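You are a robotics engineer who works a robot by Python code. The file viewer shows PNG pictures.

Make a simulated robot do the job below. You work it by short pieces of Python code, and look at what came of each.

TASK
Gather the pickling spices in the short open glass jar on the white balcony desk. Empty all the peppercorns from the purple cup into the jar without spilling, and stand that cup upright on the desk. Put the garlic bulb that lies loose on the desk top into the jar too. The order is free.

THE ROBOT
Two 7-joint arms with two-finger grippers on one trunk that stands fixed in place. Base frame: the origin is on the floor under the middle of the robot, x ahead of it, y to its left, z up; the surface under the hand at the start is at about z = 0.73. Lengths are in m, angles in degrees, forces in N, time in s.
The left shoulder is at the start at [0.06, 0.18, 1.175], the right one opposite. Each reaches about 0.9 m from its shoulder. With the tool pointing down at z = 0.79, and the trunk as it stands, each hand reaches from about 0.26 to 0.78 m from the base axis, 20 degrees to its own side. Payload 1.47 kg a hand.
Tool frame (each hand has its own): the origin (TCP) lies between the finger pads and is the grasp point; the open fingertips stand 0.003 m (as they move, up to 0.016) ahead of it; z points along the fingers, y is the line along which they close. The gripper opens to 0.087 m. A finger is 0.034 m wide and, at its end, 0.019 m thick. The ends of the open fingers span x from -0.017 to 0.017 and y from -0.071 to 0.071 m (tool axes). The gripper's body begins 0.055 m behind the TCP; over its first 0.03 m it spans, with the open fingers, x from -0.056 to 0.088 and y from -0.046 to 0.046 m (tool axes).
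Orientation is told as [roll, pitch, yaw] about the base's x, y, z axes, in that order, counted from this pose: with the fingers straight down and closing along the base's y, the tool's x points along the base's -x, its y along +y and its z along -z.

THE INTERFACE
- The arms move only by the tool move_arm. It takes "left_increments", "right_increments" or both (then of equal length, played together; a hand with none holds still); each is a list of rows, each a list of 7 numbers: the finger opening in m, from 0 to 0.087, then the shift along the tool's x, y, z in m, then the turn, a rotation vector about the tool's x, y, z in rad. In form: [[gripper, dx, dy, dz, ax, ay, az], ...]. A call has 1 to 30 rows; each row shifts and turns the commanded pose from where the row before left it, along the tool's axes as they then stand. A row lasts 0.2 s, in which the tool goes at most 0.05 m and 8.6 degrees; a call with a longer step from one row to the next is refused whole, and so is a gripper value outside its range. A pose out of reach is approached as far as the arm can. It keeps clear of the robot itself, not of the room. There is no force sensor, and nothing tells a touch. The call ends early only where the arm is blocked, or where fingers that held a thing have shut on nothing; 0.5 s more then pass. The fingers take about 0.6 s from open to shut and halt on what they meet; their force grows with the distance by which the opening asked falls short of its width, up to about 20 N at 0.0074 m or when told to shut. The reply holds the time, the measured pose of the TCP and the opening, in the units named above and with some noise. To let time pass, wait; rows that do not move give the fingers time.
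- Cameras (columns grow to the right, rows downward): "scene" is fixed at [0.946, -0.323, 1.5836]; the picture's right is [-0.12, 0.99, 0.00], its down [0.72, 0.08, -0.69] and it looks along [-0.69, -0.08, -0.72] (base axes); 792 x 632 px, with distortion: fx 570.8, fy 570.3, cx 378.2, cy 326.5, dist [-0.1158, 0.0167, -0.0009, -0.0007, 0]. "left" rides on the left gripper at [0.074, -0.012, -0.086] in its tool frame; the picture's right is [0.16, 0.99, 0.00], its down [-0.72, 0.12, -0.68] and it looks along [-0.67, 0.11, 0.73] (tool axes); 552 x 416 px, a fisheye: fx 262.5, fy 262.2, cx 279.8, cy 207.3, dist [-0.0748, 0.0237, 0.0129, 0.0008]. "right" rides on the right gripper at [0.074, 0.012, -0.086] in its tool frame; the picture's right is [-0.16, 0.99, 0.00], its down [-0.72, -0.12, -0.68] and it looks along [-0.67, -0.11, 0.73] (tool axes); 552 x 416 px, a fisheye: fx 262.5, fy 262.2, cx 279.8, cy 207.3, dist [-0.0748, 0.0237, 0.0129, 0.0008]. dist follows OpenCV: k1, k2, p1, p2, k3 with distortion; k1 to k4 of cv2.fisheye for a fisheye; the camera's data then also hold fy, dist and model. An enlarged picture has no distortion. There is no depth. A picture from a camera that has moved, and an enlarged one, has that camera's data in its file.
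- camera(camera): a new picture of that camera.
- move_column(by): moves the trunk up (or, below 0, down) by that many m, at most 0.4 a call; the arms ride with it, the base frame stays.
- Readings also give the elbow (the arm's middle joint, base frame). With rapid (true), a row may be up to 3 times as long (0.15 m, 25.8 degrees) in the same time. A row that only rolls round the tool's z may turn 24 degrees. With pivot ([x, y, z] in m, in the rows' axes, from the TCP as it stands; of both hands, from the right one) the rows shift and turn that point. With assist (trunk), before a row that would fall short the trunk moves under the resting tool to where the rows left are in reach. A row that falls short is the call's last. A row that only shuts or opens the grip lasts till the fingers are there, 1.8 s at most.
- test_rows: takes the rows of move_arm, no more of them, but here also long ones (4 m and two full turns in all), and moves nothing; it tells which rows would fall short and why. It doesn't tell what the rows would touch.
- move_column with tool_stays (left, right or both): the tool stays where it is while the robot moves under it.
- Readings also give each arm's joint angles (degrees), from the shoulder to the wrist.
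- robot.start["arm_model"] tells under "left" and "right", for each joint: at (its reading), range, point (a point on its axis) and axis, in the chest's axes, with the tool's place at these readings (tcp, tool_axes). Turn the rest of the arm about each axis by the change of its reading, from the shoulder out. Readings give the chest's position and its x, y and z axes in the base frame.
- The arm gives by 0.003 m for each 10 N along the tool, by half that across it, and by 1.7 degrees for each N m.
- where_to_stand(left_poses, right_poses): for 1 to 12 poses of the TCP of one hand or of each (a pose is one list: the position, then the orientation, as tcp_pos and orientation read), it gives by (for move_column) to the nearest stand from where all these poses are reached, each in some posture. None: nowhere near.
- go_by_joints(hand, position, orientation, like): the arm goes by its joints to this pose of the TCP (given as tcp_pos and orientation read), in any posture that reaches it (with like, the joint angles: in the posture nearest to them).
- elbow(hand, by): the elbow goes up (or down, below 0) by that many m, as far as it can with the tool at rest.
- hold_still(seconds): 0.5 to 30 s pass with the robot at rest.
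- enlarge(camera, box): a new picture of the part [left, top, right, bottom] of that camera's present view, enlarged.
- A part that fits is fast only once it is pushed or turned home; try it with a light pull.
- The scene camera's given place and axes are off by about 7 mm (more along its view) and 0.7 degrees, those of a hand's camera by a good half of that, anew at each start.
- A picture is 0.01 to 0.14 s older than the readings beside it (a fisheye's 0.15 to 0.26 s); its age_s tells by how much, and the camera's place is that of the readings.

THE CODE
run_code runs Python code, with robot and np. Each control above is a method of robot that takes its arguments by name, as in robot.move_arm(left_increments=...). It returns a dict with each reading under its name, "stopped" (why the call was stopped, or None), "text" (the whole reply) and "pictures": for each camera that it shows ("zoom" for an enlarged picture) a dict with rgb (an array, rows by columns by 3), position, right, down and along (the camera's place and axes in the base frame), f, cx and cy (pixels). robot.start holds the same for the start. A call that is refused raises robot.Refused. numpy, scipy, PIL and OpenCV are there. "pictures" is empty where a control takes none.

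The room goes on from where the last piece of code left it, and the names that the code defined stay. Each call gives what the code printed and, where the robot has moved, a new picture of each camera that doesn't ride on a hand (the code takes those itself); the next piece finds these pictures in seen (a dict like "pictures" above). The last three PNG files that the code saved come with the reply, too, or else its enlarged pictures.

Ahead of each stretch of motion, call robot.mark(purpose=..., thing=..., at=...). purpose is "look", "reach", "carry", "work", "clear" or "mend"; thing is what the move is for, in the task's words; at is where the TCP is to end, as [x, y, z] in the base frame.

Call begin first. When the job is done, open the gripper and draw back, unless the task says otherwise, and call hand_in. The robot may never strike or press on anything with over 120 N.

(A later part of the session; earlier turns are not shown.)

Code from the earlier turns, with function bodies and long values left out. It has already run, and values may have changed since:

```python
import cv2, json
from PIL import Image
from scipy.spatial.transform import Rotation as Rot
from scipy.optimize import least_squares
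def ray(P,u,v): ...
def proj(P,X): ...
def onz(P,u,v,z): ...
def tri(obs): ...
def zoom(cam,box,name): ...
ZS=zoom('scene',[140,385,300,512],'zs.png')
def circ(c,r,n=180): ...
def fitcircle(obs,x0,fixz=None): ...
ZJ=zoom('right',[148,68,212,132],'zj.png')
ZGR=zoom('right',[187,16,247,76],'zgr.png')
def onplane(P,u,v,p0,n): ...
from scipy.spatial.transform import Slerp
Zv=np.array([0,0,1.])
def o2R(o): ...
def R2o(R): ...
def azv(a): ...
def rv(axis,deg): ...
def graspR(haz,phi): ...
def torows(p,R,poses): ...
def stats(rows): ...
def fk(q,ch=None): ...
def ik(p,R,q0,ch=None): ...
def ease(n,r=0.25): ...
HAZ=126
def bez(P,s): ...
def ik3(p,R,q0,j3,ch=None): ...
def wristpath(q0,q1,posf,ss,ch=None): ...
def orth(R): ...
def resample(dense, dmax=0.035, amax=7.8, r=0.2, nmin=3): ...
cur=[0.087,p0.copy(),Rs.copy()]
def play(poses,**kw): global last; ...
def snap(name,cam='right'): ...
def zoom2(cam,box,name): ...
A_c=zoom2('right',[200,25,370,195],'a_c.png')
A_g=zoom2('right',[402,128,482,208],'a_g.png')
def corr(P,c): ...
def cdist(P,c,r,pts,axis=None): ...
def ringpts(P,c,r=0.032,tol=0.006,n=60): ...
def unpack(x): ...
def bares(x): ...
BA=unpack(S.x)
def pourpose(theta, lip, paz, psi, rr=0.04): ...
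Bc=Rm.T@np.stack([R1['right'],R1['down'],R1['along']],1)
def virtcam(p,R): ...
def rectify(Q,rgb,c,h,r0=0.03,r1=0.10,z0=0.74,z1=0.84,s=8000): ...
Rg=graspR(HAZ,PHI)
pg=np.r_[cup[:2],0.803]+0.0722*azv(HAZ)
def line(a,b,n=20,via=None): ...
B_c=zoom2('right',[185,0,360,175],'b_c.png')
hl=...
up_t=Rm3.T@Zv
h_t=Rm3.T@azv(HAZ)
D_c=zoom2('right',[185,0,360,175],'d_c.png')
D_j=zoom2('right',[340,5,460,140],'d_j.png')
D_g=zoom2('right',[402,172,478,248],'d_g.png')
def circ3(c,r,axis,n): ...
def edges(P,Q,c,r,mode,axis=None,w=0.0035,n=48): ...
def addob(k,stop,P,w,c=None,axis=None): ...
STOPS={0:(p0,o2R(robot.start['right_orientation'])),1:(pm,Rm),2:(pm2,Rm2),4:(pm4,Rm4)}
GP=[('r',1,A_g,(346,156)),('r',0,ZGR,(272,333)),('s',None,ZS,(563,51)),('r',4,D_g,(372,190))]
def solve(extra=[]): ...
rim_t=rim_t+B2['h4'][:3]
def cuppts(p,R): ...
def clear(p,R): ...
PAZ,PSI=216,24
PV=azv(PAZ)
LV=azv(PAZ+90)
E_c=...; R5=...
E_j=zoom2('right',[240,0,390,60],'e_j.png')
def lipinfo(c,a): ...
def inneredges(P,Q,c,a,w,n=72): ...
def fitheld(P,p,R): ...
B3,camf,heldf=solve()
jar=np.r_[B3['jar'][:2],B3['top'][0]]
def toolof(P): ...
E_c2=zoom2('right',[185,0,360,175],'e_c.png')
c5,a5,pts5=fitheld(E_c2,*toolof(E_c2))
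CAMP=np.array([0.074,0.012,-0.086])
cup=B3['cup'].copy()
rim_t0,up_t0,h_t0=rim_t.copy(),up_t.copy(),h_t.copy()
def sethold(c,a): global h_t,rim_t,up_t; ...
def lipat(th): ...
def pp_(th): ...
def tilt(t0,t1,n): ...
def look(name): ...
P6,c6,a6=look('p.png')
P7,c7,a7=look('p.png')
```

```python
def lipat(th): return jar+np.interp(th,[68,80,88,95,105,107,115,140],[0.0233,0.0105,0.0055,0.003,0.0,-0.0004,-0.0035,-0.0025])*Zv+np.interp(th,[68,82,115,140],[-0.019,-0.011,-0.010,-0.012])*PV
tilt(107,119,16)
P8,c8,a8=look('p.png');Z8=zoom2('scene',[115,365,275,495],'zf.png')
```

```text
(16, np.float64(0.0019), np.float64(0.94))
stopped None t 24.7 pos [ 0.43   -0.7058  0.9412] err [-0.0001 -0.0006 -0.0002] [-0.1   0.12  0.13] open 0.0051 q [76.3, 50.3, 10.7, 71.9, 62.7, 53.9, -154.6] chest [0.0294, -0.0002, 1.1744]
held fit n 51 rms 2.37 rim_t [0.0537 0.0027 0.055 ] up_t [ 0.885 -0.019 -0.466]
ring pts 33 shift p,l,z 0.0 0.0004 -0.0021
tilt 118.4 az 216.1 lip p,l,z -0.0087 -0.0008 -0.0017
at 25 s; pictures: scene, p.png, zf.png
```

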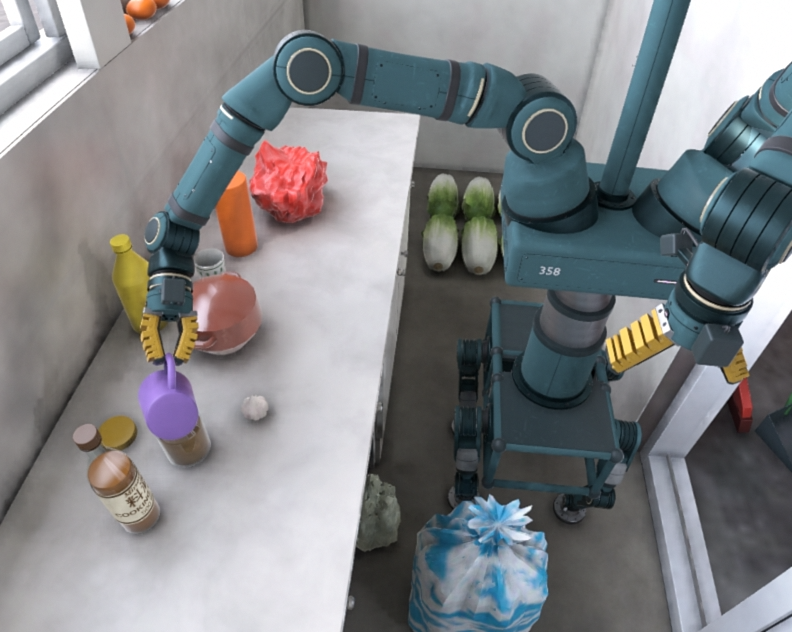

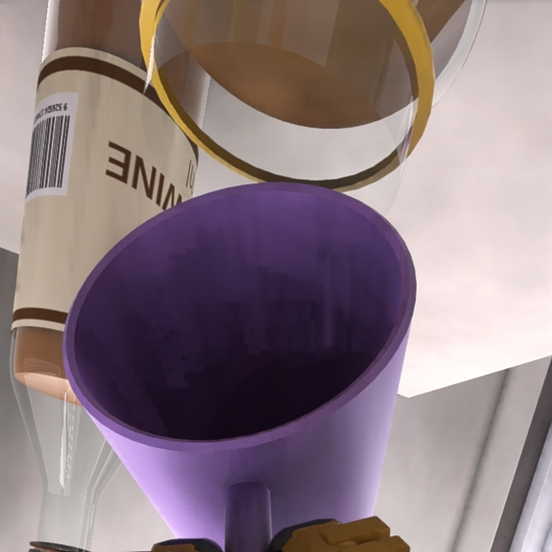

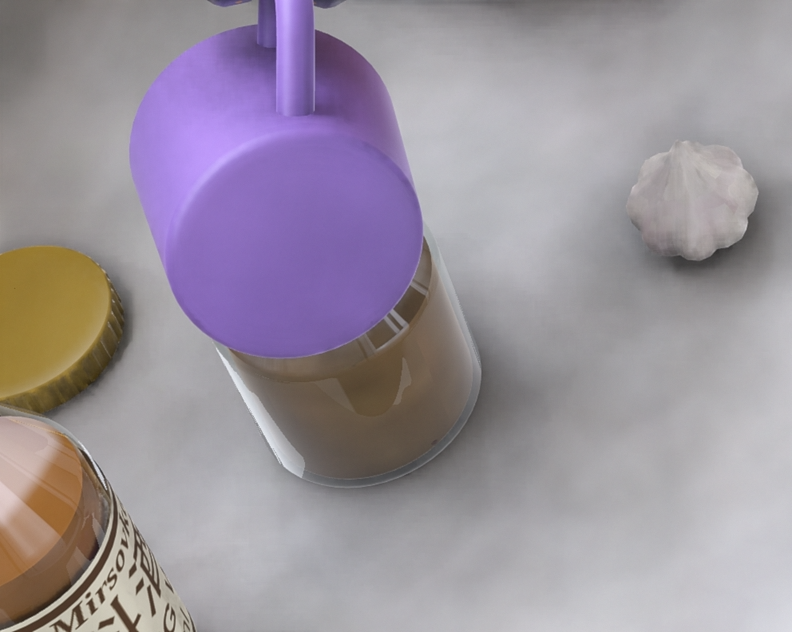

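```python
def bright(P,name,g=0.5): Image.fromarray((255*(P['rgb']/255.)**g).astype(np.uint8)).save(name)
P=zoom2('right',[240,45,340,125],'p.png');bright(P,'p.png')
R8=snap('r8.png')
```

```text
at 25 s; pictures: p.png, r8.png
```

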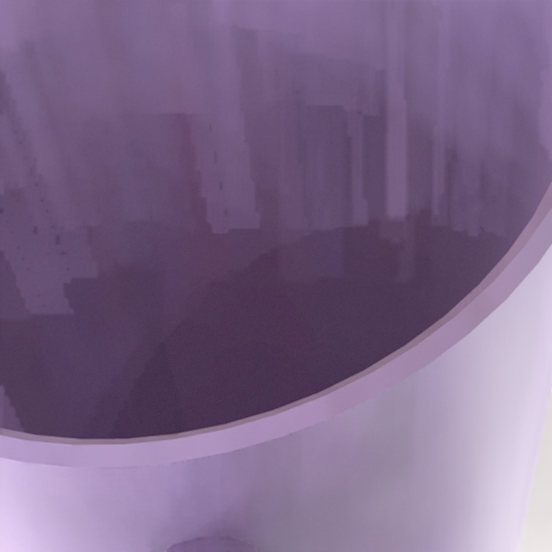

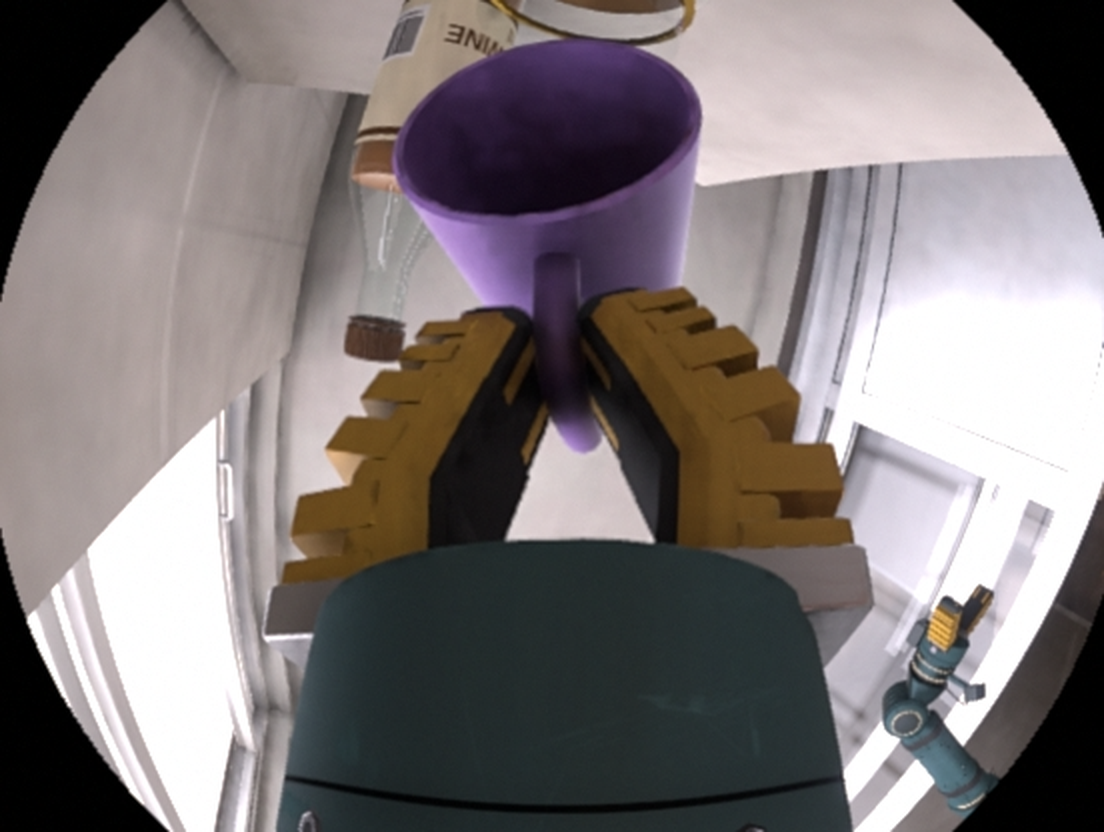

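```python
def lipback(th):
    s=(119-th)/(119-68);return bez([lipat(119),lipat(119)+0.022*Zv,jar+0.03*Zv-0.022*PV],s)
d1=[(0,)+pourpose(th,lipback(th),PAZ,PSI,0.0415) for th in np.linspace(119,68,18)]
pend=pg+0.012*Zv
d2=line(d1[-1],(0,pend,Rg),40,via=[pg+0.17*Zv+0.3*(d1[-1][1]-pg)*[1,1,0],pg+0.10*Zv])
sl=Slerp([0,1],Rot.from_matrix([d1[-1][2],Rg]))
d2=[(0,p,sl(1-(1-s)**1.35).as_matrix()) for (g,p,R),s in zip(d2,np.linspace(0,1,41))]
poses=resample(d1+d2[1:],dmax=0.018,amax=7.2,r=0.18)
print(len(poses),[(tuple(float(x) for x in clear(p,R)),round(float(cuppts(p,R)[:,2].min()),3)) for g,p,R in poses])
t=robot.test_rows(right_increments=torows(cur[1],cur[2],poses))['text'];print(t)
if 'every row' in t and min(clear(p,R)[0] for g,p,R in poses)>0.004 and min(cuppts(p,R)[:,2].min() for g,p,R in poses)>0.742:
    robot.mark(purpose='carry',thing='purple cup',at=[float(v) for v in pg])
    play(poses)
    F_c=zoom2('right',[185,0,360,175],'f_c.png');c9,a9,_=fitheld(F_c,*toolof(F_c));print(c9,a9,cup)
    Z9=zoom2('scene',[90,350,350,557],'zf.png');R9=snap('r9.png')
```

```text
27 [((0.0053, 0.039), 0.838), ((0.007, 0.039), 0.839), ((0.0094, 0.038), 0.842), ((0.0119, 0.038), 0.846), ((0.0147, 0.037), 0.851), ((0.0174, 0.037), 0.856), ((0.0201, 0.037), 0.86), ((0.0222, 0.036), 0.853), ((0.024, 0.036), 0.846), ((0.0269, 0.038), 0.841), ((0.0319, 0.047), 0.841), ((0.0362, 0.054), 0.841), ((0.0398, 0.06), 0.84), ((0.0427, 0.065), 0.838), ((0.045, 0.07), 0.835), ((0.0469, 0.074), 0.832), ((0.0484, 0.079), 0.827), ((0.0496, 0.084), 0.82), ((0.0506, 0.089), 0.813), ((0.0505, 0.094), 0.803), ((0.0507, 0.098), 0.792), ((0.0516, 0.102), 0.78), ((0.0529, 0.104), 0.768), ((0.054, 0.106), 0.758), ((0.0548, 0.106), 0.75), ((0.055, 0.107), 0.745), ((0.0551, 0.107), 0.743)]
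every row is in reach
(27, np.float64(0.0175), np.float64(7.0))
stopped None t 30.5 pos [ 0.4751 -0.5288  0.8161] err [-0.0009 -0.0004  0.0011] [ 0.19 -0.27 -0.28] open 0.0051 q [-0.7, 82.9, -53.4, 109.4, 22.0, -51.6, -139.9] chest [0.0299, -0.0001, 1.1755]
held fit n 72 rms 0.12 rim_t [0.0536 0.0012 0.0556] up_t [ 0.885 -0.002 -0.465]
[ 0.51794691 -0.58837567  0.83666607] [ 0.00058428 -0.00557925  0.99998427] [ 0.51787208 -0.58792152  0.8271572 ]
at 31 s; pictures: scene, f_c.png, zf.png, r9.png
```

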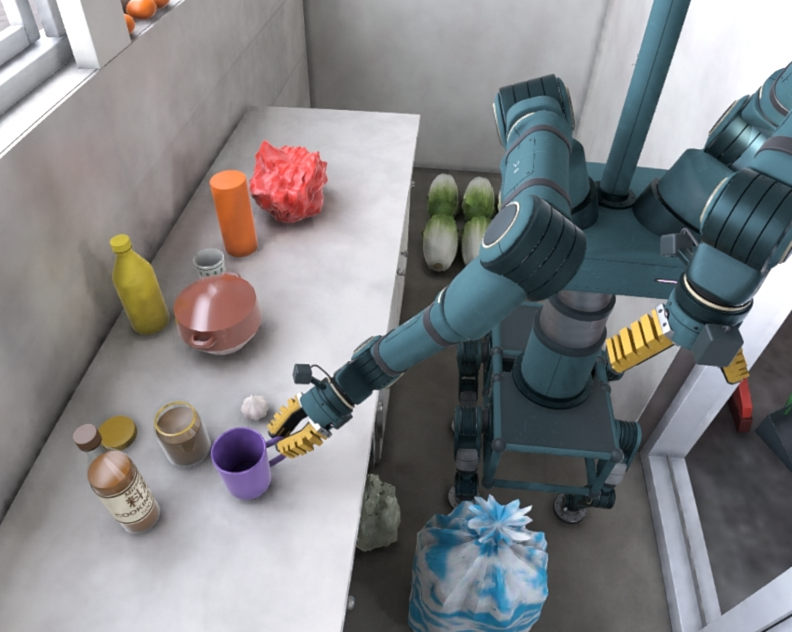

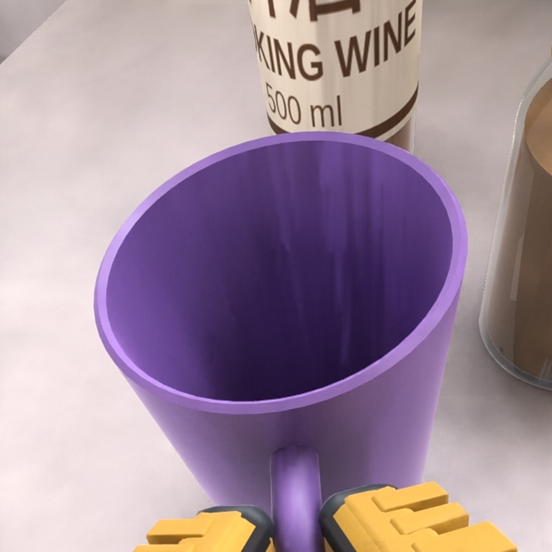

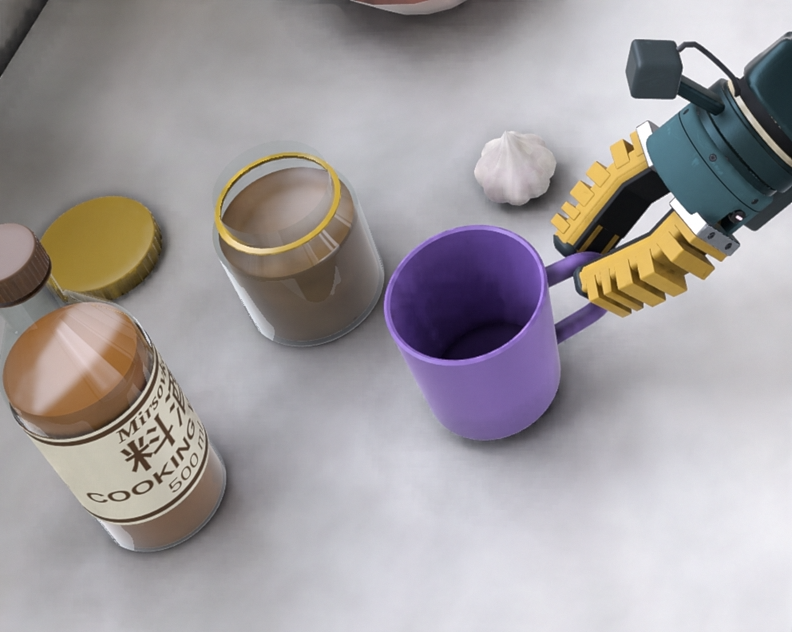

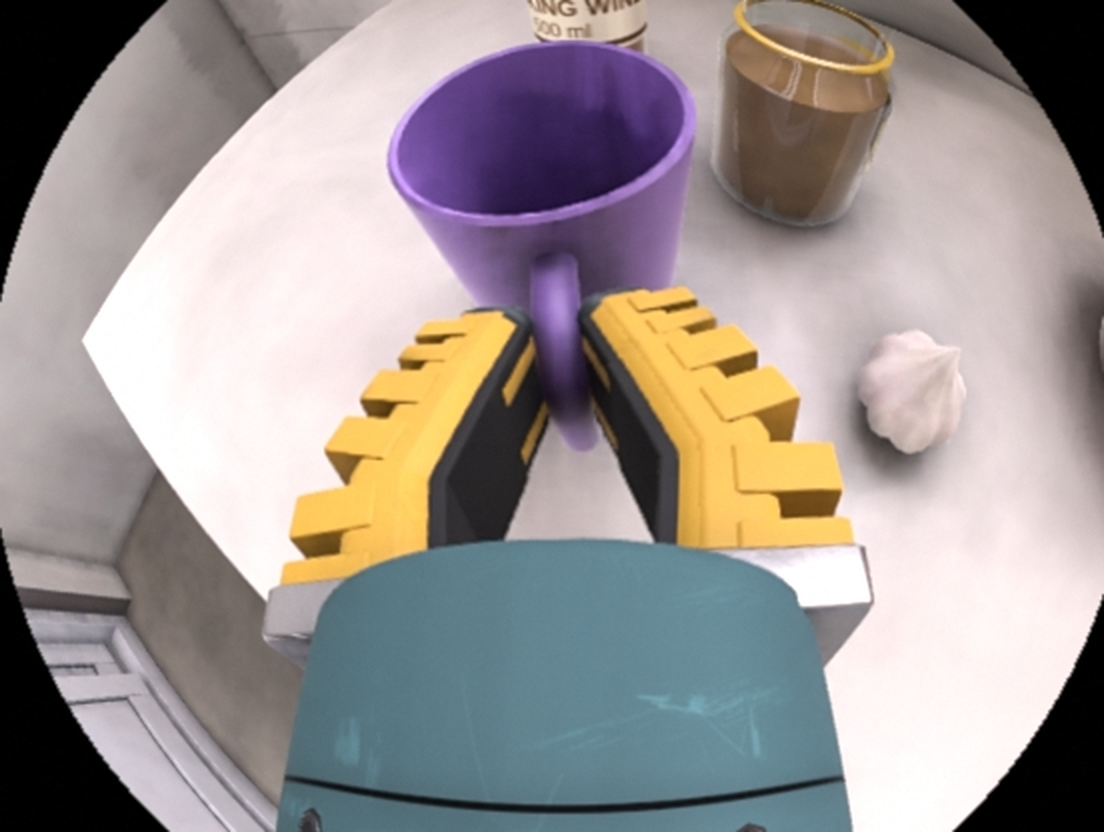

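```python
oD=[(75,262),(84,233),(105,215),(110,190),(133,161),(172,151),(203,153),(222,140),(262,138),(295,153),(310,167),(336,170),(374,186),(378,230),(398,249),(410,279),(403,300),(382,322),(380,345),(360,378),(322,395),(280,394),(256,406),(220,410),(185,398),(165,375),(135,370),(108,352),(98,330),(101,307),(80,286)]
oA=[(85,297),(95,272),(112,252),(114,240),(148,203),(180,192),(212,189),(222,183),(258,178),(274,182),(346,154),(352,160),(352,215),(360,238),(378,250),(395,283),(388,313),(374,331),(366,360),(338,392),(300,406),(267,406),(250,415),(218,420),(186,410),(168,395),(145,393),(122,380),(111,360),(110,347),(92,327)]
oR=[(223,293),(229,277),(240,269),(241,250),(250,235),(268,232),(281,237),(291,228),(308,228),(322,240),(330,256),(345,260),(358,275),(363,295),(361,309),(369,323),(372,342),(366,357),(355,364),(353,380),(343,395),(328,398),(314,393),(302,401),(286,399),(274,390),(268,377),(252,372),(239,358),(235,340),(237,327),(227,313)]
oS=[(509,118),(514,100),(521,93),(525,73),(541,62),(552,61),(559,50),(572,50),(588,56),(604,53),(620,64),(626,79),(638,88),(643,105),(639,120),(634,125),(631,143),(616,156),(603,158),(593,169),(574,171),(562,165),(543,167),(529,157),(524,140),(513,132)]
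Vs=[(camf(B3,'r',4,D_g),oD),(camf(B3,'r',1,A_g),oA),(camf(B3,'r',0,ZGR),oR),(camf(B3,'s',None,ZS),oS)]
gx,gy=np.meshgrid(np.arange(0.34,0.415,0.0005),np.arange(-0.65,-0.575,0.0005))
for z in np.arange(0.736,0.79,0.004):
    X=np.c_[gx.ravel(),gy.ravel(),np.full(gx.size,z)];ok=np.ones(len(X),bool)
    for Q,o in Vs:
        m=cv2.fillPoly(np.zeros((900,900),np.uint8),[np.array(o)],1);U=np.clip(proj(Q,X).round().astype(int),0,899);ok&=m[U[:,1],U[:,0]]>0
    if ok.any():
        Y=X[ok];print(round(z,3),Y.mean(0)[:2].round(4),'eq diam',round(2*np.sqrt(ok.sum()*0.25e-6/np.pi),4),[round(float(np.ptp(Y@azv(a))),4) for a in range(0,180,15)])
```

```text
0.736 [ 0.3738 -0.6191] eq diam 0.0412 [0.0395, 0.0421, 0.0428, 0.0428, 0.0458, 0.0457, 0.0445, 0.0437, 0.0419, 0.0403, 0.0411, 0.0412]
0.74 [ 0.3749 -0.6173] eq diam 0.0437 [0.0425, 0.0452, 0.0455, 0.0453, 0.048, 0.0479, 0.046, 0.0465, 0.0447, 0.0424, 0.0437, 0.0441]
0.744 [ 0.3761 -0.6156] eq diam 0.0461 [0.0455, 0.0478, 0.0479, 0.047, 0.0494, 0.0497, 0.048, 0.0491, 0.0468, 0.0445, 0.0461, 0.0465]
0.748 [ 0.3768 -0.6145] eq diam 0.0473 [0.0465, 0.0491, 0.0489, 0.0481, 0.0508, 0.0504, 0.0485, 0.05, 0.0485, 0.047, 0.0486, 0.0479]
0.752 [ 0.3771 -0.6139] eq diam 0.0474 [0.047, 0.0495, 0.0488, 0.0477, 0.0503, 0.0499, 0.048, 0.0499, 0.0488, 0.0474, 0.0491, 0.0479]
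0.756 [ 0.3773 -0.6131] eq diam 0.0465 [0.046, 0.0486, 0.0482, 0.0474, 0.0502, 0.0495, 0.048, 0.049, 0.0472, 0.0456, 0.0474, 0.0466]
0.76 [ 0.378  -0.6121] eq diam 0.0447 [0.044, 0.0468, 0.0464, 0.0463, 0.0488, 0.0485, 0.0465, 0.0474, 0.0454, 0.0428, 0.0447, 0.0446]
0.764 [ 0.379  -0.6104] eq diam 0.0418 [0.041, 0.0435, 0.0431, 0.0435, 0.0465, 0.0465, 0.044, 0.0446, 0.0422, 0.0396, 0.041, 0.0417]
0.768 [ 0.38   -0.6085] eq diam 0.0385 [0.0375, 0.0401, 0.04, 0.041, 0.0442, 0.0444, 0.042, 0.0406, 0.0385, 0.0357, 0.0371, 0.0381]
0.772 [ 0.381  -0.6065] eq diam 0.0351 [0.0345, 0.0365, 0.0364, 0.0385, 0.0417, 0.042, 0.0405, 0.0379, 0.0342, 0.0318, 0.0332, 0.0342]
0.776 [ 0.3819 -0.6046] eq diam 0.0316 [0.031, 0.0321, 0.0334, 0.0357, 0.0387, 0.0397, 0.038, 0.0358, 0.0315, 0.0279, 0.0294, 0.031]
0.78 [ 0.3828 -0.6028] eq diam 0.028 [0.028, 0.029, 0.031, 0.0325, 0.0359, 0.0372, 0.036, 0.0333, 0.0284, 0.0244, 0.0262, 0.0278]
0.784 [ 0.3835 -0.601 ] eq diam 0.0242 [0.0245, 0.027, 0.0289, 0.0304, 0.033, 0.0336, 0.0325, 0.0295, 0.0244, 0.0202, 0.022, 0.0241]
0.788 [ 0.3844 -0.599 ] eq diam 0.02 [0.0215, 0.0247, 0.0267, 0.0286, 0.031, 0.0313, 0.0295, 0.0258, 0.0203, 0.0166, 0.0184, 0.0206]
at 31 s; pictures: none, as the robot has not moved
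```

```python
gar=np.array([0.3771,-0.6138,0.751]);Rq=o2R([0,0,90]);pq=np.r_[gar[:2],0.7555];pq0=np.r_[gar[:2],0.815]
pset=pg+0.0005*Zv
down=resample(line(cur,(0,pset,Rg)),dmax=0.006,r=0.3)
via=[pset-0.075*Rg[:,2]+0.02*Zv,pq0+[0.01,0.03,0.085]]
dn=line((0.04,pset,Rg),(0.068,pq0,Rq),40,via=via)
sl=Slerp([0,1],Rot.from_matrix([Rg,Rq]));sm=lambda s:np.clip(s,0,1)**2*(3-2*np.clip(s,0,1))
dn=[(g,p,sl(sm(s/0.97)).as_matrix()) for (g,p,R),s in zip(dn,np.linspace(0,1,41))]
go=resample(dn,dmax=0.018,amax=6.5,r=0.22)
HLd=np.array([np.r_[cup[:2],z]+r*azv(HAZ) for r,z in hl])
for g,p,R in go:
    F=np.array([p+R@[x,sy*(g/2+t_),z] for x in np.linspace(-0.017,0.017,5) for sy in (-1,1) for t_ in (0,0.012,0.028) for z in np.linspace(-0.05,0.016,8)])
    print(round(g,3),p.round(3),'handle',(np.linalg.norm(F[:,None]-HLd[None],axis=2).min()-0.006).round(3),'garlic tip',np.linalg.norm(F-BA['gt'],axis=1).min().round(3),'cam',(p+R@CAMP).round(3))
pj=np.r_[jar[:2],0.858]
t=robot.test_rows(right_increments=torows(cur[1],cur[2],down[-1:]+go+[(0.068,pq,Rq),(0,pq+0.13*Zv,Rq),(0,pj+0.03*Zv,Rq),(0,pj,Rq),(0,pj+0.1*Zv+[-0.03,0.06,0],Rq)]))['text'];print(t)
if 'every row' in t:
    robot.mark(purpose='carry',thing='purple cup',at=[float(v) for v in pset])
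    play(down)
    robot.mark(purpose='clear',thing='purple cup',at=[float(v) for v in pset])
    play([(0.04,pset,Rg)])
    R10=snap('r10.png')
```

```text
0.04 [ 0.475 -0.527  0.805] handle 0.013 garlic tip 0.082 cam [ 0.441 -0.501  0.911]
0.041 [ 0.472 -0.523  0.809] handle 0.014 garlic tip 0.082 cam [ 0.438 -0.497  0.915]
0.042 [ 0.466 -0.518  0.817] handle 0.015 garlic tip 0.081 cam [ 0.433 -0.494  0.924]
0.045 [ 0.456 -0.514  0.829] handle 0.019 garlic tip 0.08 cam [ 0.426 -0.495  0.937]
0.047 [ 0.445 -0.515  0.841] handle 0.025 garlic tip 0.079 cam [ 0.419 -0.505  0.951]
0.049 [ 0.437 -0.519  0.849] handle 0.031 garlic tip 0.078 cam [ 0.414 -0.518  0.96 ]
0.051 [ 0.429 -0.525  0.855] handle 0.034 garlic tip 0.076 cam [ 0.41  -0.533  0.967]
0.052 [ 0.422 -0.532  0.859] handle 0.036 garlic tip 0.074 cam [ 0.406 -0.55   0.97 ]
0.054 [ 0.415 -0.54   0.862] handle 0.036 garlic tip 0.072 cam [ 0.401 -0.568  0.972]
0.056 [ 0.409 -0.549  0.863] handle 0.036 garlic tip 0.07 cam [ 0.397 -0.586  0.971]
0.057 [ 0.403 -0.559  0.863] handle 0.037 garlic tip 0.067 cam [ 0.391 -0.606  0.967]
0.059 [ 0.396 -0.57   0.861] handle 0.04 garlic tip 0.062 cam [ 0.386 -0.626  0.96 ]
0.061 [ 0.39  -0.583  0.855] handle 0.045 garlic tip 0.054 cam [ 0.379 -0.647  0.949]
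0.064 [ 0.384 -0.596  0.845] handle 0.051 garlic tip 0.047 cam [ 0.372 -0.667  0.934]
0.066 [ 0.38  -0.605  0.833] handle 0.057 garlic tip 0.04 cam [ 0.368 -0.679  0.919]
0.067 [ 0.378 -0.61   0.823] handle 0.061 garlic tip 0.037 cam [ 0.366 -0.684  0.909]
0.068 [ 0.377 -0.613  0.817] handle 0.062 garlic tip 0.036 cam [ 0.365 -0.687  0.903]
0.068 [ 0.377 -0.614  0.815] handle 0.063 garlic tip 0.035 cam [ 0.365 -0.688  0.901]
every row is in reach
(3, np.float64(0.0054), np.float64(0.0))
stopped None t 31.6 pos [ 0.4763 -0.5286  0.8035] err [ 0.0003 -0.0002  0.    ] [-0.38 -0.33 -0.21] open 0.0057 q [-0.1, 84.8, -53.2, 107.8, 23.5, -51.7, -140.2] chest [0.0298, -0.0001, 1.1755]
(1, np.float64(0.0), np.float64(0.0))
stopped None t 32.5 pos [ 0.4754 -0.529   0.8032] err [-0.0006 -0.0006 -0.0003] [ 0.14 -0.19 -0.36] open 0.0421 q [0.1, 84.6, -53.1, 107.7, 23.0, -51.6, -139.9] chest [0.0299, -0.0001, 1.1755]
at 33 s; pictures: scene, r10.png
```

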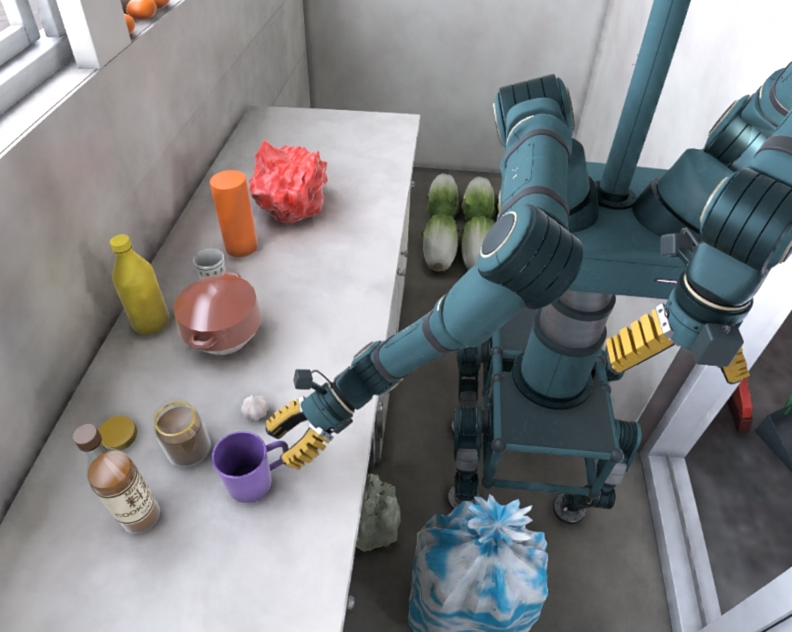

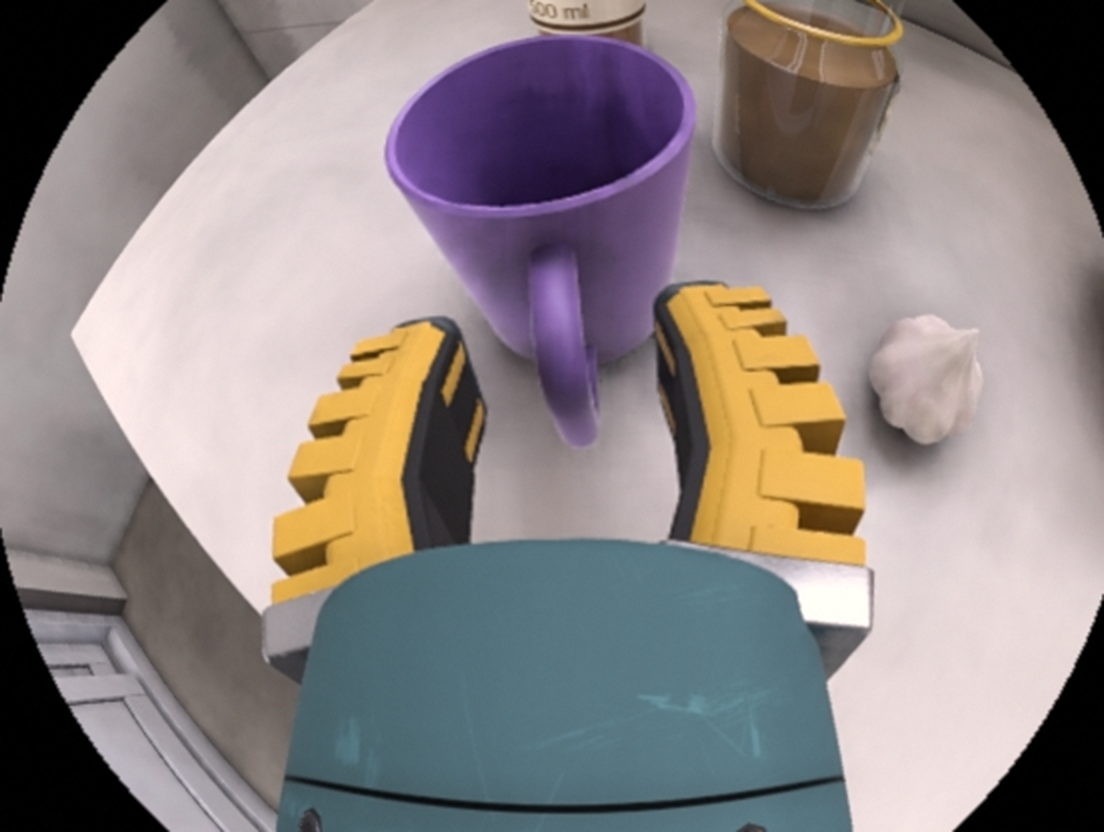

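```python
robot.mark(purpose='reach',thing='garlic bulb',at=[float(v) for v in pq])
play(go)
R11=snap('r11.png');G_g=zoom2('right',[215,170,355,310],'g_g.png')
Q=corr(G_g,BA['cr']);im=G_g['rgb'].copy()
for u in proj(Q,np.vstack([circ(gar,0.0245,24),BA['gt']])): cv2.circle(im,tuple(int(a) for a in u),2,(0,255,0),-1)
Image.fromarray(im).save('g_g.png');print(toolof(G_g)[0])
```

```text
(18, np.float64(0.0176), np.float64(6.39))
stopped None t 36.8 pos [ 0.3781 -0.6126  0.8145] err [ 0.001   0.0012 -0.0005] [-0.2  0.1 -0. ] open 0.0699 q [48.1, 50.2, -11.4, 86.3, -6.4, 27.7, -138.9] chest [0.0296, 0.0002, 1.1745]
[ 0.37761862 -0.61258401  0.81571694]
at 37 s; pictures: scene, r11.png, g_g.png
```

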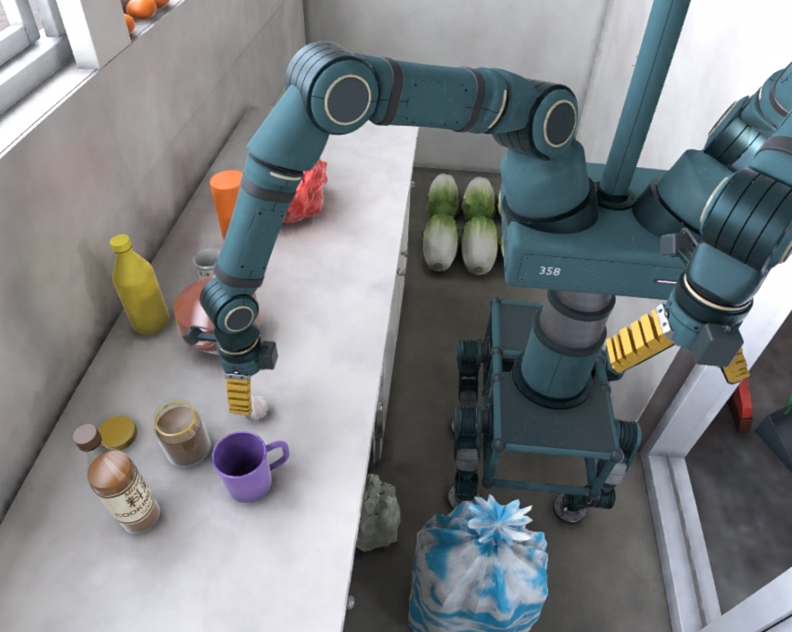

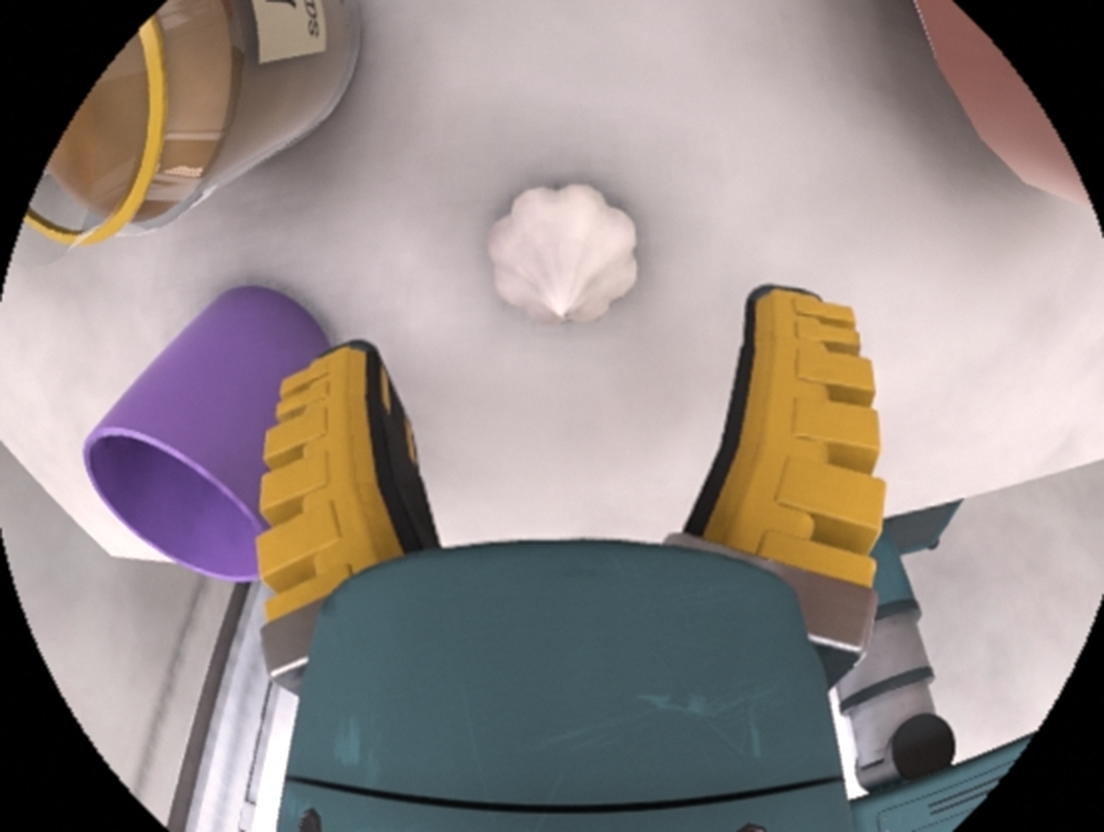

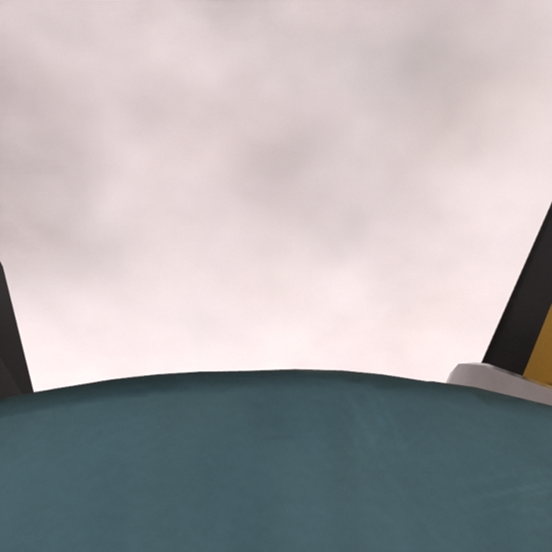

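```python
G_g=zoom2('right',[227,72,337,182],'g_g.png')
Q=corr(G_g,BA['cr']);im=G_g['rgb'].copy()
for u in proj(Q,np.vstack([circ(gar,0.0245,24),BA['gt']])): cv2.circle(im,tuple(int(a) for a in u),2,(0,255,0),-1)
Image.fromarray(im).save('g_g.png')
G_j=zoom2('right',[60,0,200,130],'g_j.png')
```

```text
at 37 s; pictures: g_g.png, g_j.png
```

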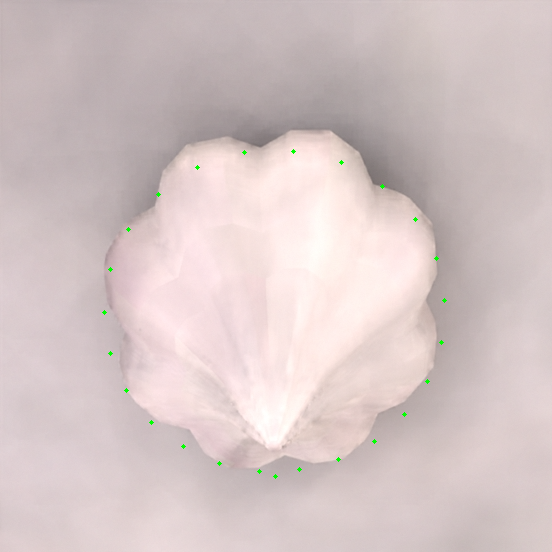

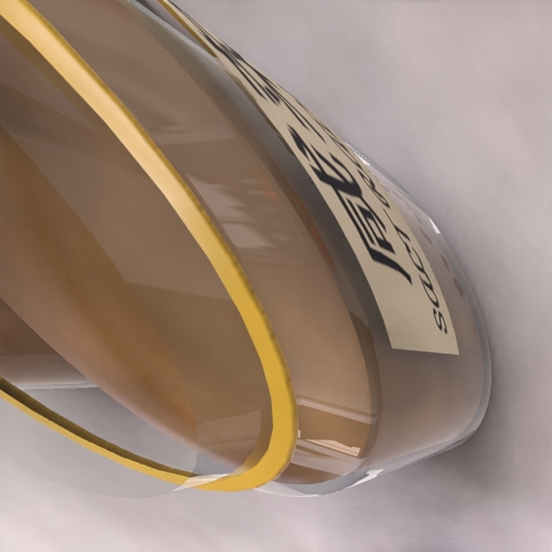

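```python
STOPS[11]=toolof(G_g);GP.append(('r',11,G_g,(273,447)))
addob('r',11,G_j,'jar')
for n,P in [(6,P6),(7,P7),(8,P8)]:
    STOPS[n]=toolof(P);addob('r',n,P,'jar')
rim_t,up_t,h_t=rim_t0,up_t0,h_t0
B4,camf,heldf=solve()
oG=[(104,272),(109,243),(128,220),(155,207),(163,172),(187,146),(228,136),(262,146),(285,132),(333,130),(360,152),(373,184),(403,191),(430,220),(438,265),(427,303),(436,330),(435,362),(415,395),(380,414),(362,447),(330,463),(286,456),(250,468),(215,461),(188,428),(160,422),(128,395),(120,360),(121,330),(110,302)]
Vs=[(camf(B4,'r',4,D_g),oD),(camf(B4,'r',1,A_g),oA),(camf(B4,'r',0,ZGR),oR),(camf(B4,'s',None,ZS),oS),(camf(B4,'r',11,G_g),oG)]
for z in np.arange(0.736,0.765,0.003):
    X=np.c_[gx.ravel(),gy.ravel(),np.full(gx.size,z)];ok=np.ones(len(X),bool)
    for Q,o in Vs:
        m=cv2.fillPoly(np.zeros((900,900),np.uint8),[np.array(o)],1);U=np.clip(proj(Q,X).round().astype(int),0,899);ok&=m[U[:,1],U[:,0]]>0
    Y=X[ok];print(round(z,3),Y.mean(0)[:2].round(4),'eq diam',round(2*np.sqrt(ok.sum()*0.25e-6/np.pi),4))
```

```text
r 11 jar 19
r 6 jar 16
r 7 jar 19
r 8 jar 16
s None jar 0.31; s None jar 0.3; r 0 jar 0.25; r 1 jar 0.39; r 4 jar 0.25; s None cup 0.25; r 0 cup 0.07; r 1 cup 0.11; r 2 cup 0.14; r 4 held 0.06; s 4 held 0.38; r 5 held 0.29; r 5 jar 0.28; r 5 jar 0.27; s 5 heldb 0.75; r 11 jar 0.22; r 6 jar 0.18; r 7 jar 0.18; r 8 jar 0.25; s None cupb 0.48; r 1 cupb 0.36; r 0 cupb 0.47; s None jarb 0.42; r 1 jarb 0.52; r 0 jarb 0.62; s None top 0.48; r 0 top 1.01; r 4 top 0.73; 
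cs [-0.002   0.0009 -0.0044  0.0003  0.0012 -0.0014] [0.0027 0.0027 0.0026 0.0029 0.0031 0.003 ]
cr [-0.0001  0.0011  0.0011  0.0047 -0.0092 -0.0004] [0.0007 0.0007 0.0007 0.0021 0.0019 0.0028]
cup [ 0.5186 -0.5877  0.8256] [0.0008 0.0005 0.0006]
ri [0.039] [0.0001]
jar [ 0.466  -0.7133  0.8237] [0.0008 0.0005 0.0006]
rj [0.0322] [0.0001]
gt [ 0.3776 -0.6138  0.7875] [0.0008 0.0007 0.0008]
zd [0.7328] [0.0009]
rcb [0.0363] [0.0004]
rjb [0.0393] [0.0005]
top [0.8388 0.0311] [0.0008 0.0004]
n0 [-0.0003  0.0003 -0.0001 -0.0003  0.0004  0.0029] [0.0006 0.0007 0.0006 0.0017 0.0017 0.0021]
n1 [-0.0002 -0.0002 -0.0001  0.0058  0.0002 -0.0019] [0.0005 0.0005 0.0005 0.0023 0.0017 0.0019]
n2 [ 0.     -0.      0.0004 -0.0017 -0.0011  0.    ] [0.0004 0.0004 0.0005 0.002  0.0019 0.002 ]
n4 [ 0.0004 -0.0002 -0.001   0.0012 -0.0013 -0.0003] [0.0005 0.0005 0.0006 0.0019 0.002  0.0018]
n5 [-0.0004  0.0002 -0.0006  0.0002  0.0006 -0.0006] [0.0005 0.0004 0.0007 0.0019 0.002  0.0019]
n11 [ 0.0002  0.0008  0.0011 -0.0005 -0.0004  0.0009] [0.0006 0.0006 0.0007 0.002  0.002  0.002 ]
n6 [ 0.0001 -0.0006  0.     -0.0007 -0.0001  0.0001] [0.0006 0.0005 0.0006 0.002  0.0019 0.002 ]
n7 [ 0.0004 -0.0006  0.0004 -0.0007 -0.0006 -0.    ] [0.0006 0.0005 0.0006 0.002  0.002  0.002 ]
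n8 [-0.0003  0.0003 -0.0002  0.0003  0.0003  0.0001] [0.0006 0.0005 0.0006 0.0019 0.002  0.002 ]
h4 [-0.0013 -0.0004  0.0012 -0.0003 -0.0008] [0.0004 0.0006 0.0008 0.0041 0.004 ]
h5 [-0.0015 -0.0005  0.0028 -0.0072 -0.0251] [0.0004 0.0006 0.0008 0.0045 0.004 ]
0.736 [ 0.376  -0.6154] eq diam 0.039
0.739 [ 0.3765 -0.6147] eq diam 0.0416
0.742 [ 0.3771 -0.614 ] eq diam 0.0441
0.745 [ 0.3775 -0.6138] eq diam 0.0459
0.748 [ 0.3776 -0.6139] eq diam 0.047
0.751 [ 0.3777 -0.6138] eq diam 0.0473
0.754 [ 0.3777 -0.6136] eq diam 0.0463
0.757 [ 0.3777 -0.6139] eq diam 0.044
0.76 [ 0.378  -0.6138] eq diam 0.0407
0.763 [ 0.3784 -0.6135] eq diam 0.037
at 37 s; pictures: none, as the robot has not moved
```

```python
for k in ('cs','cr','cup','jar','gt'): BA[k]=B4[k].copy()
jar=np.r_[B4['jar'][:2],B4['top'][0]];ZD=B4['zd'][0];gar=np.array([0.3777,-0.6138,0.750])
pq=np.array([0.3774,-0.6143,0.7545])
robot.mark(purpose='reach',thing='garlic bulb',at=[float(v) for v in pq])
play(resample(line(cur,(0.06,pq,Rq)),dmax=0.016,r=0.3))
play([(0.036,pq,Rq)])
R12=snap('r12.png');H_g=zoom2('right',[205,115,365,275],'h_g.png');Z12=zoom2('scene',[205,360,305,440],'zf.png');print(toolof(H_g)[0])
```

```text
(6, np.float64(0.0143), np.float64(0.0))
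stopped None t 38.4 pos [ 0.376  -0.6131  0.7545] err [-0.0014  0.0012  0.    ] [-0.   0.  -0.1] open 0.0623 q [50.5, 58.5, -10.2, 80.3, -6.8, 25.3, -138.7] chest [0.0296, 0.0002, 1.1745]
(1, np.float64(0.0), np.float64(0.0))
stopped None t 39.5 pos [ 0.3775 -0.6136  0.7549] err [0.0001 0.0007 0.0004] [ 0.   0.  -0.2] open 0.0432 q [50.4, 58.5, -10.2, 80.2, -6.8, 25.4, -138.7] chest [0.0296, 0.0002, 1.1745]
[ 0.3778501  -0.61347215  0.7557907 ]
at 40 s; pictures: scene, r12.png, h_g.png, zf.png
```

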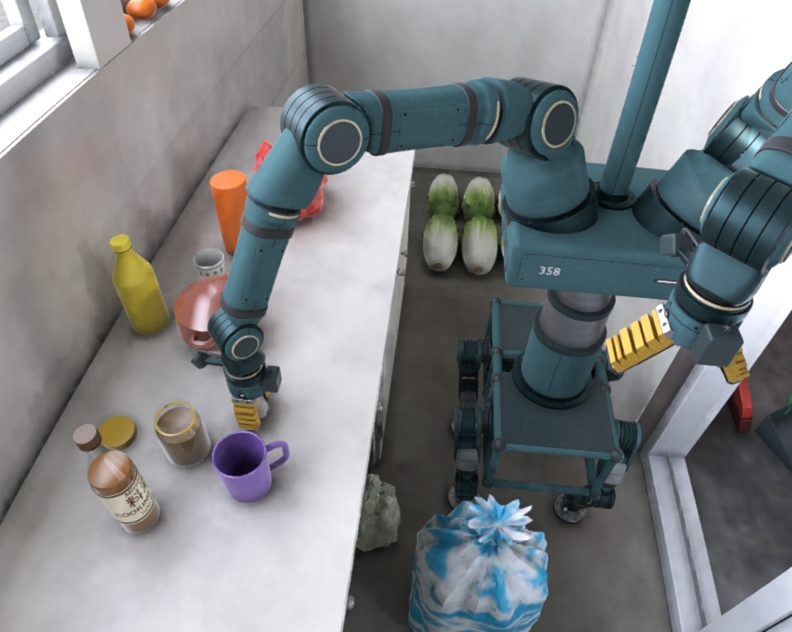

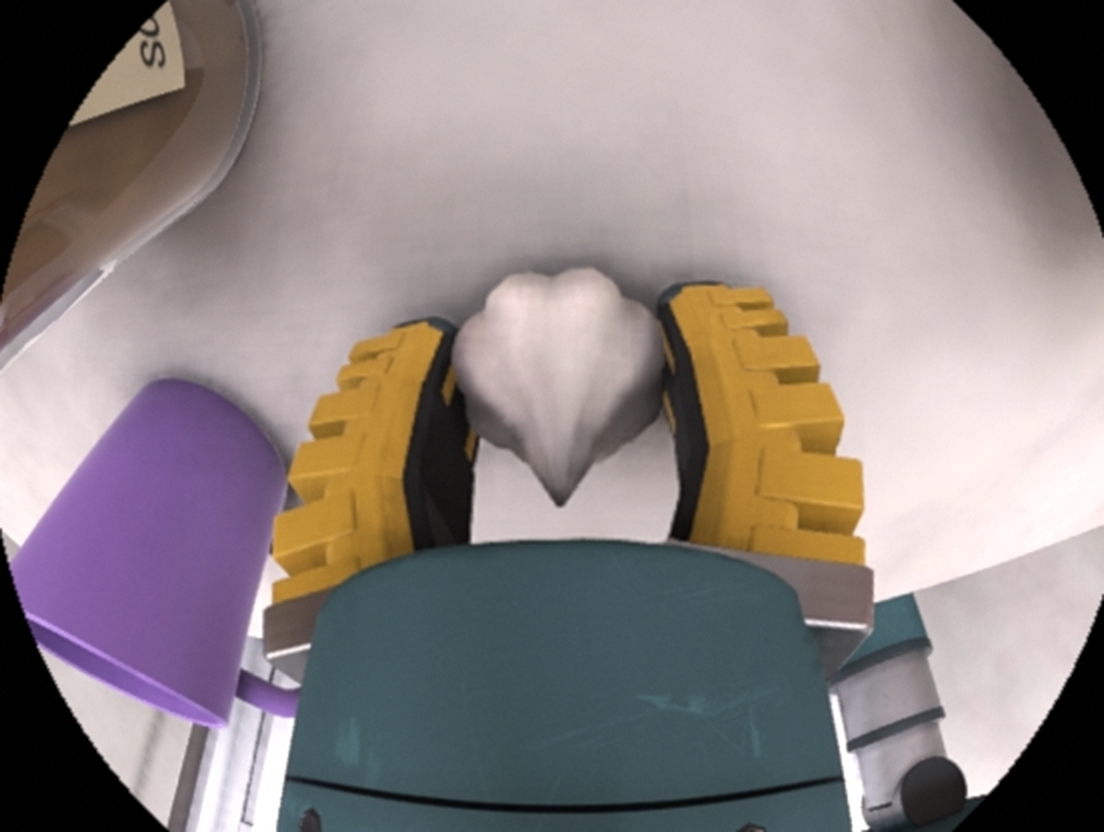

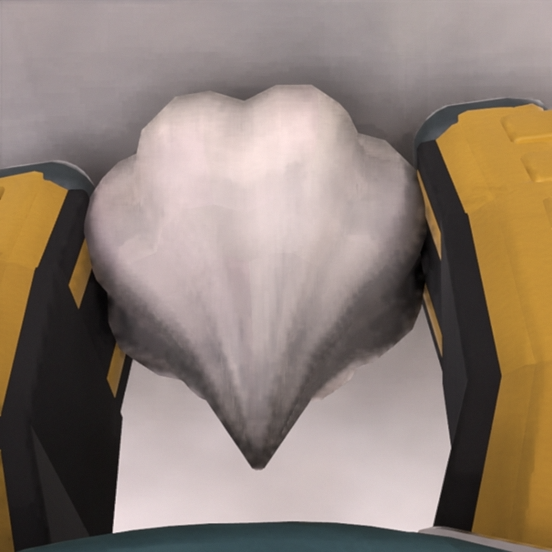

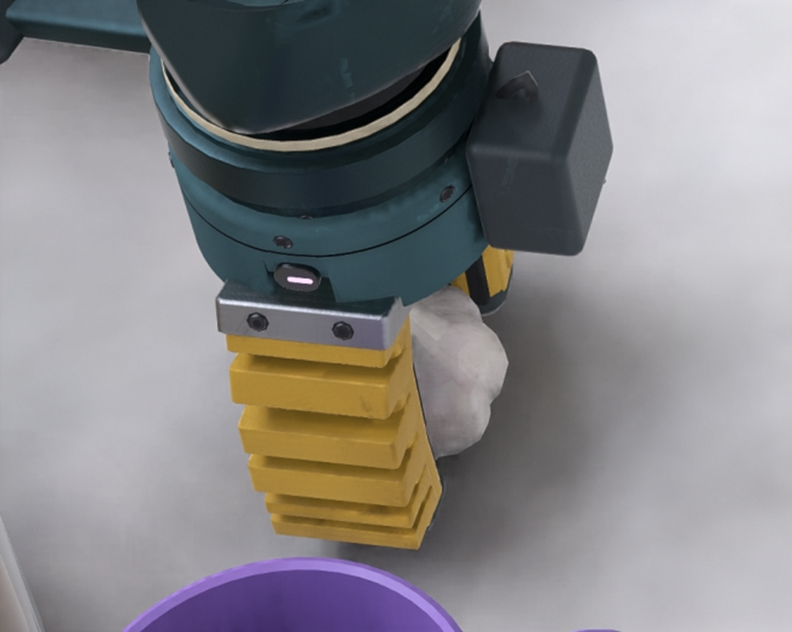

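```python
pj0=np.r_[jar[:2]+(pq-gar)[:2],0.876]
poses=resample(line(cur,(0.036,pj0,Rq),40,via=[pq+0.15*Zv,pj0+[-0.025,0.028,0.04]]),dmax=0.022,r=0.3)
for g,p,R in poses: print(p.round(3),round(np.hypot(*(p-jar)[:2]),3))
robot.mark(purpose='carry',thing='garlic bulb',at=[float(pj0[0]),float(pj0[1]),0.857])
play(poses)
R13=snap('r13.png');I_g=zoom2('right',[180,60,390,270],'i_g.png');Z13=zoom2('scene',[125,360,245,456],'zf.png');print(toolof(I_g)[0])
```

```text
[ 0.377 -0.614  0.757] 0.133
[ 0.377 -0.614  0.763] 0.133
[ 0.378 -0.615  0.774] 0.132
[ 0.379 -0.616  0.79 ] 0.131
[ 0.381 -0.618  0.809] 0.128
[ 0.384 -0.622  0.829] 0.122
[ 0.39  -0.628  0.849] 0.114
[ 0.397 -0.637  0.866] 0.103
[ 0.407 -0.648  0.881] 0.088
[ 0.419 -0.661  0.892] 0.07
[ 0.433 -0.677  0.896] 0.049
[ 0.446 -0.691  0.894] 0.03
[ 0.455 -0.702  0.888] 0.015
[ 0.461 -0.709  0.882] 0.006
[ 0.465 -0.713  0.878] 0.001
[ 0.466 -0.714  0.876] 0.001
(16, np.float64(0.021), np.float64(0.0))
stopped stopped in row 9 (right hand): the held thing left the tool; the commanded pose is now the measured one t 41.5 pos [ 0.4003 -0.6379  0.8712] err [-0.0654  0.0759 -0.0048] [-0.1  0.  -0.2] open 0.0385 q [47.1, 46.7, -11.1, 80.9, -6.3, 36.8, -139.1] chest [0.0297, 0.0002, 1.175]
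time: 41.5
left_tcp_pos: [0.5338, -0.0558, 1.132]
left_orientation: [0.1, 0.0, 0.0]
left_opening: 0.0868
left_joint angles: [-30.5, 41.0, -0.9, 89.7, -19.2, 61.0, 40.9]
left_elbow: [0.2907, 0.1405, 1.4545]
right_tcp_pos: [0.4003, -0.6379, 0.8712]
right_orientation: [0.0, 0.1, 89.8]
right_opening: 0.0385
right_joint angles: [47.1, 46.7, -11.1, 80.9, -6.3, 36.8, -139.1]
right_elbow: [0.2524, -0.4617, 1.3102]
right joints allow a turn about the tool's z of: [350.0, -60.0]
trunk travel left (down, up): [-0.174, 0.056]
chest position: [0.0297, 0.0002, 1.175]
chest axes: [[1.0, 0.0, -0.0001], [0.0, 1.0, 0.0], [0.0001, 0.0, 1.0]]
stopped in row 9 (right hand): the held thing left the tool; the commanded pose is now the measured one
[ 0.39966941 -0.63791139  0.87195835]
at 42 s; pictures: scene, r13.png, i_g.png, zf.png
```

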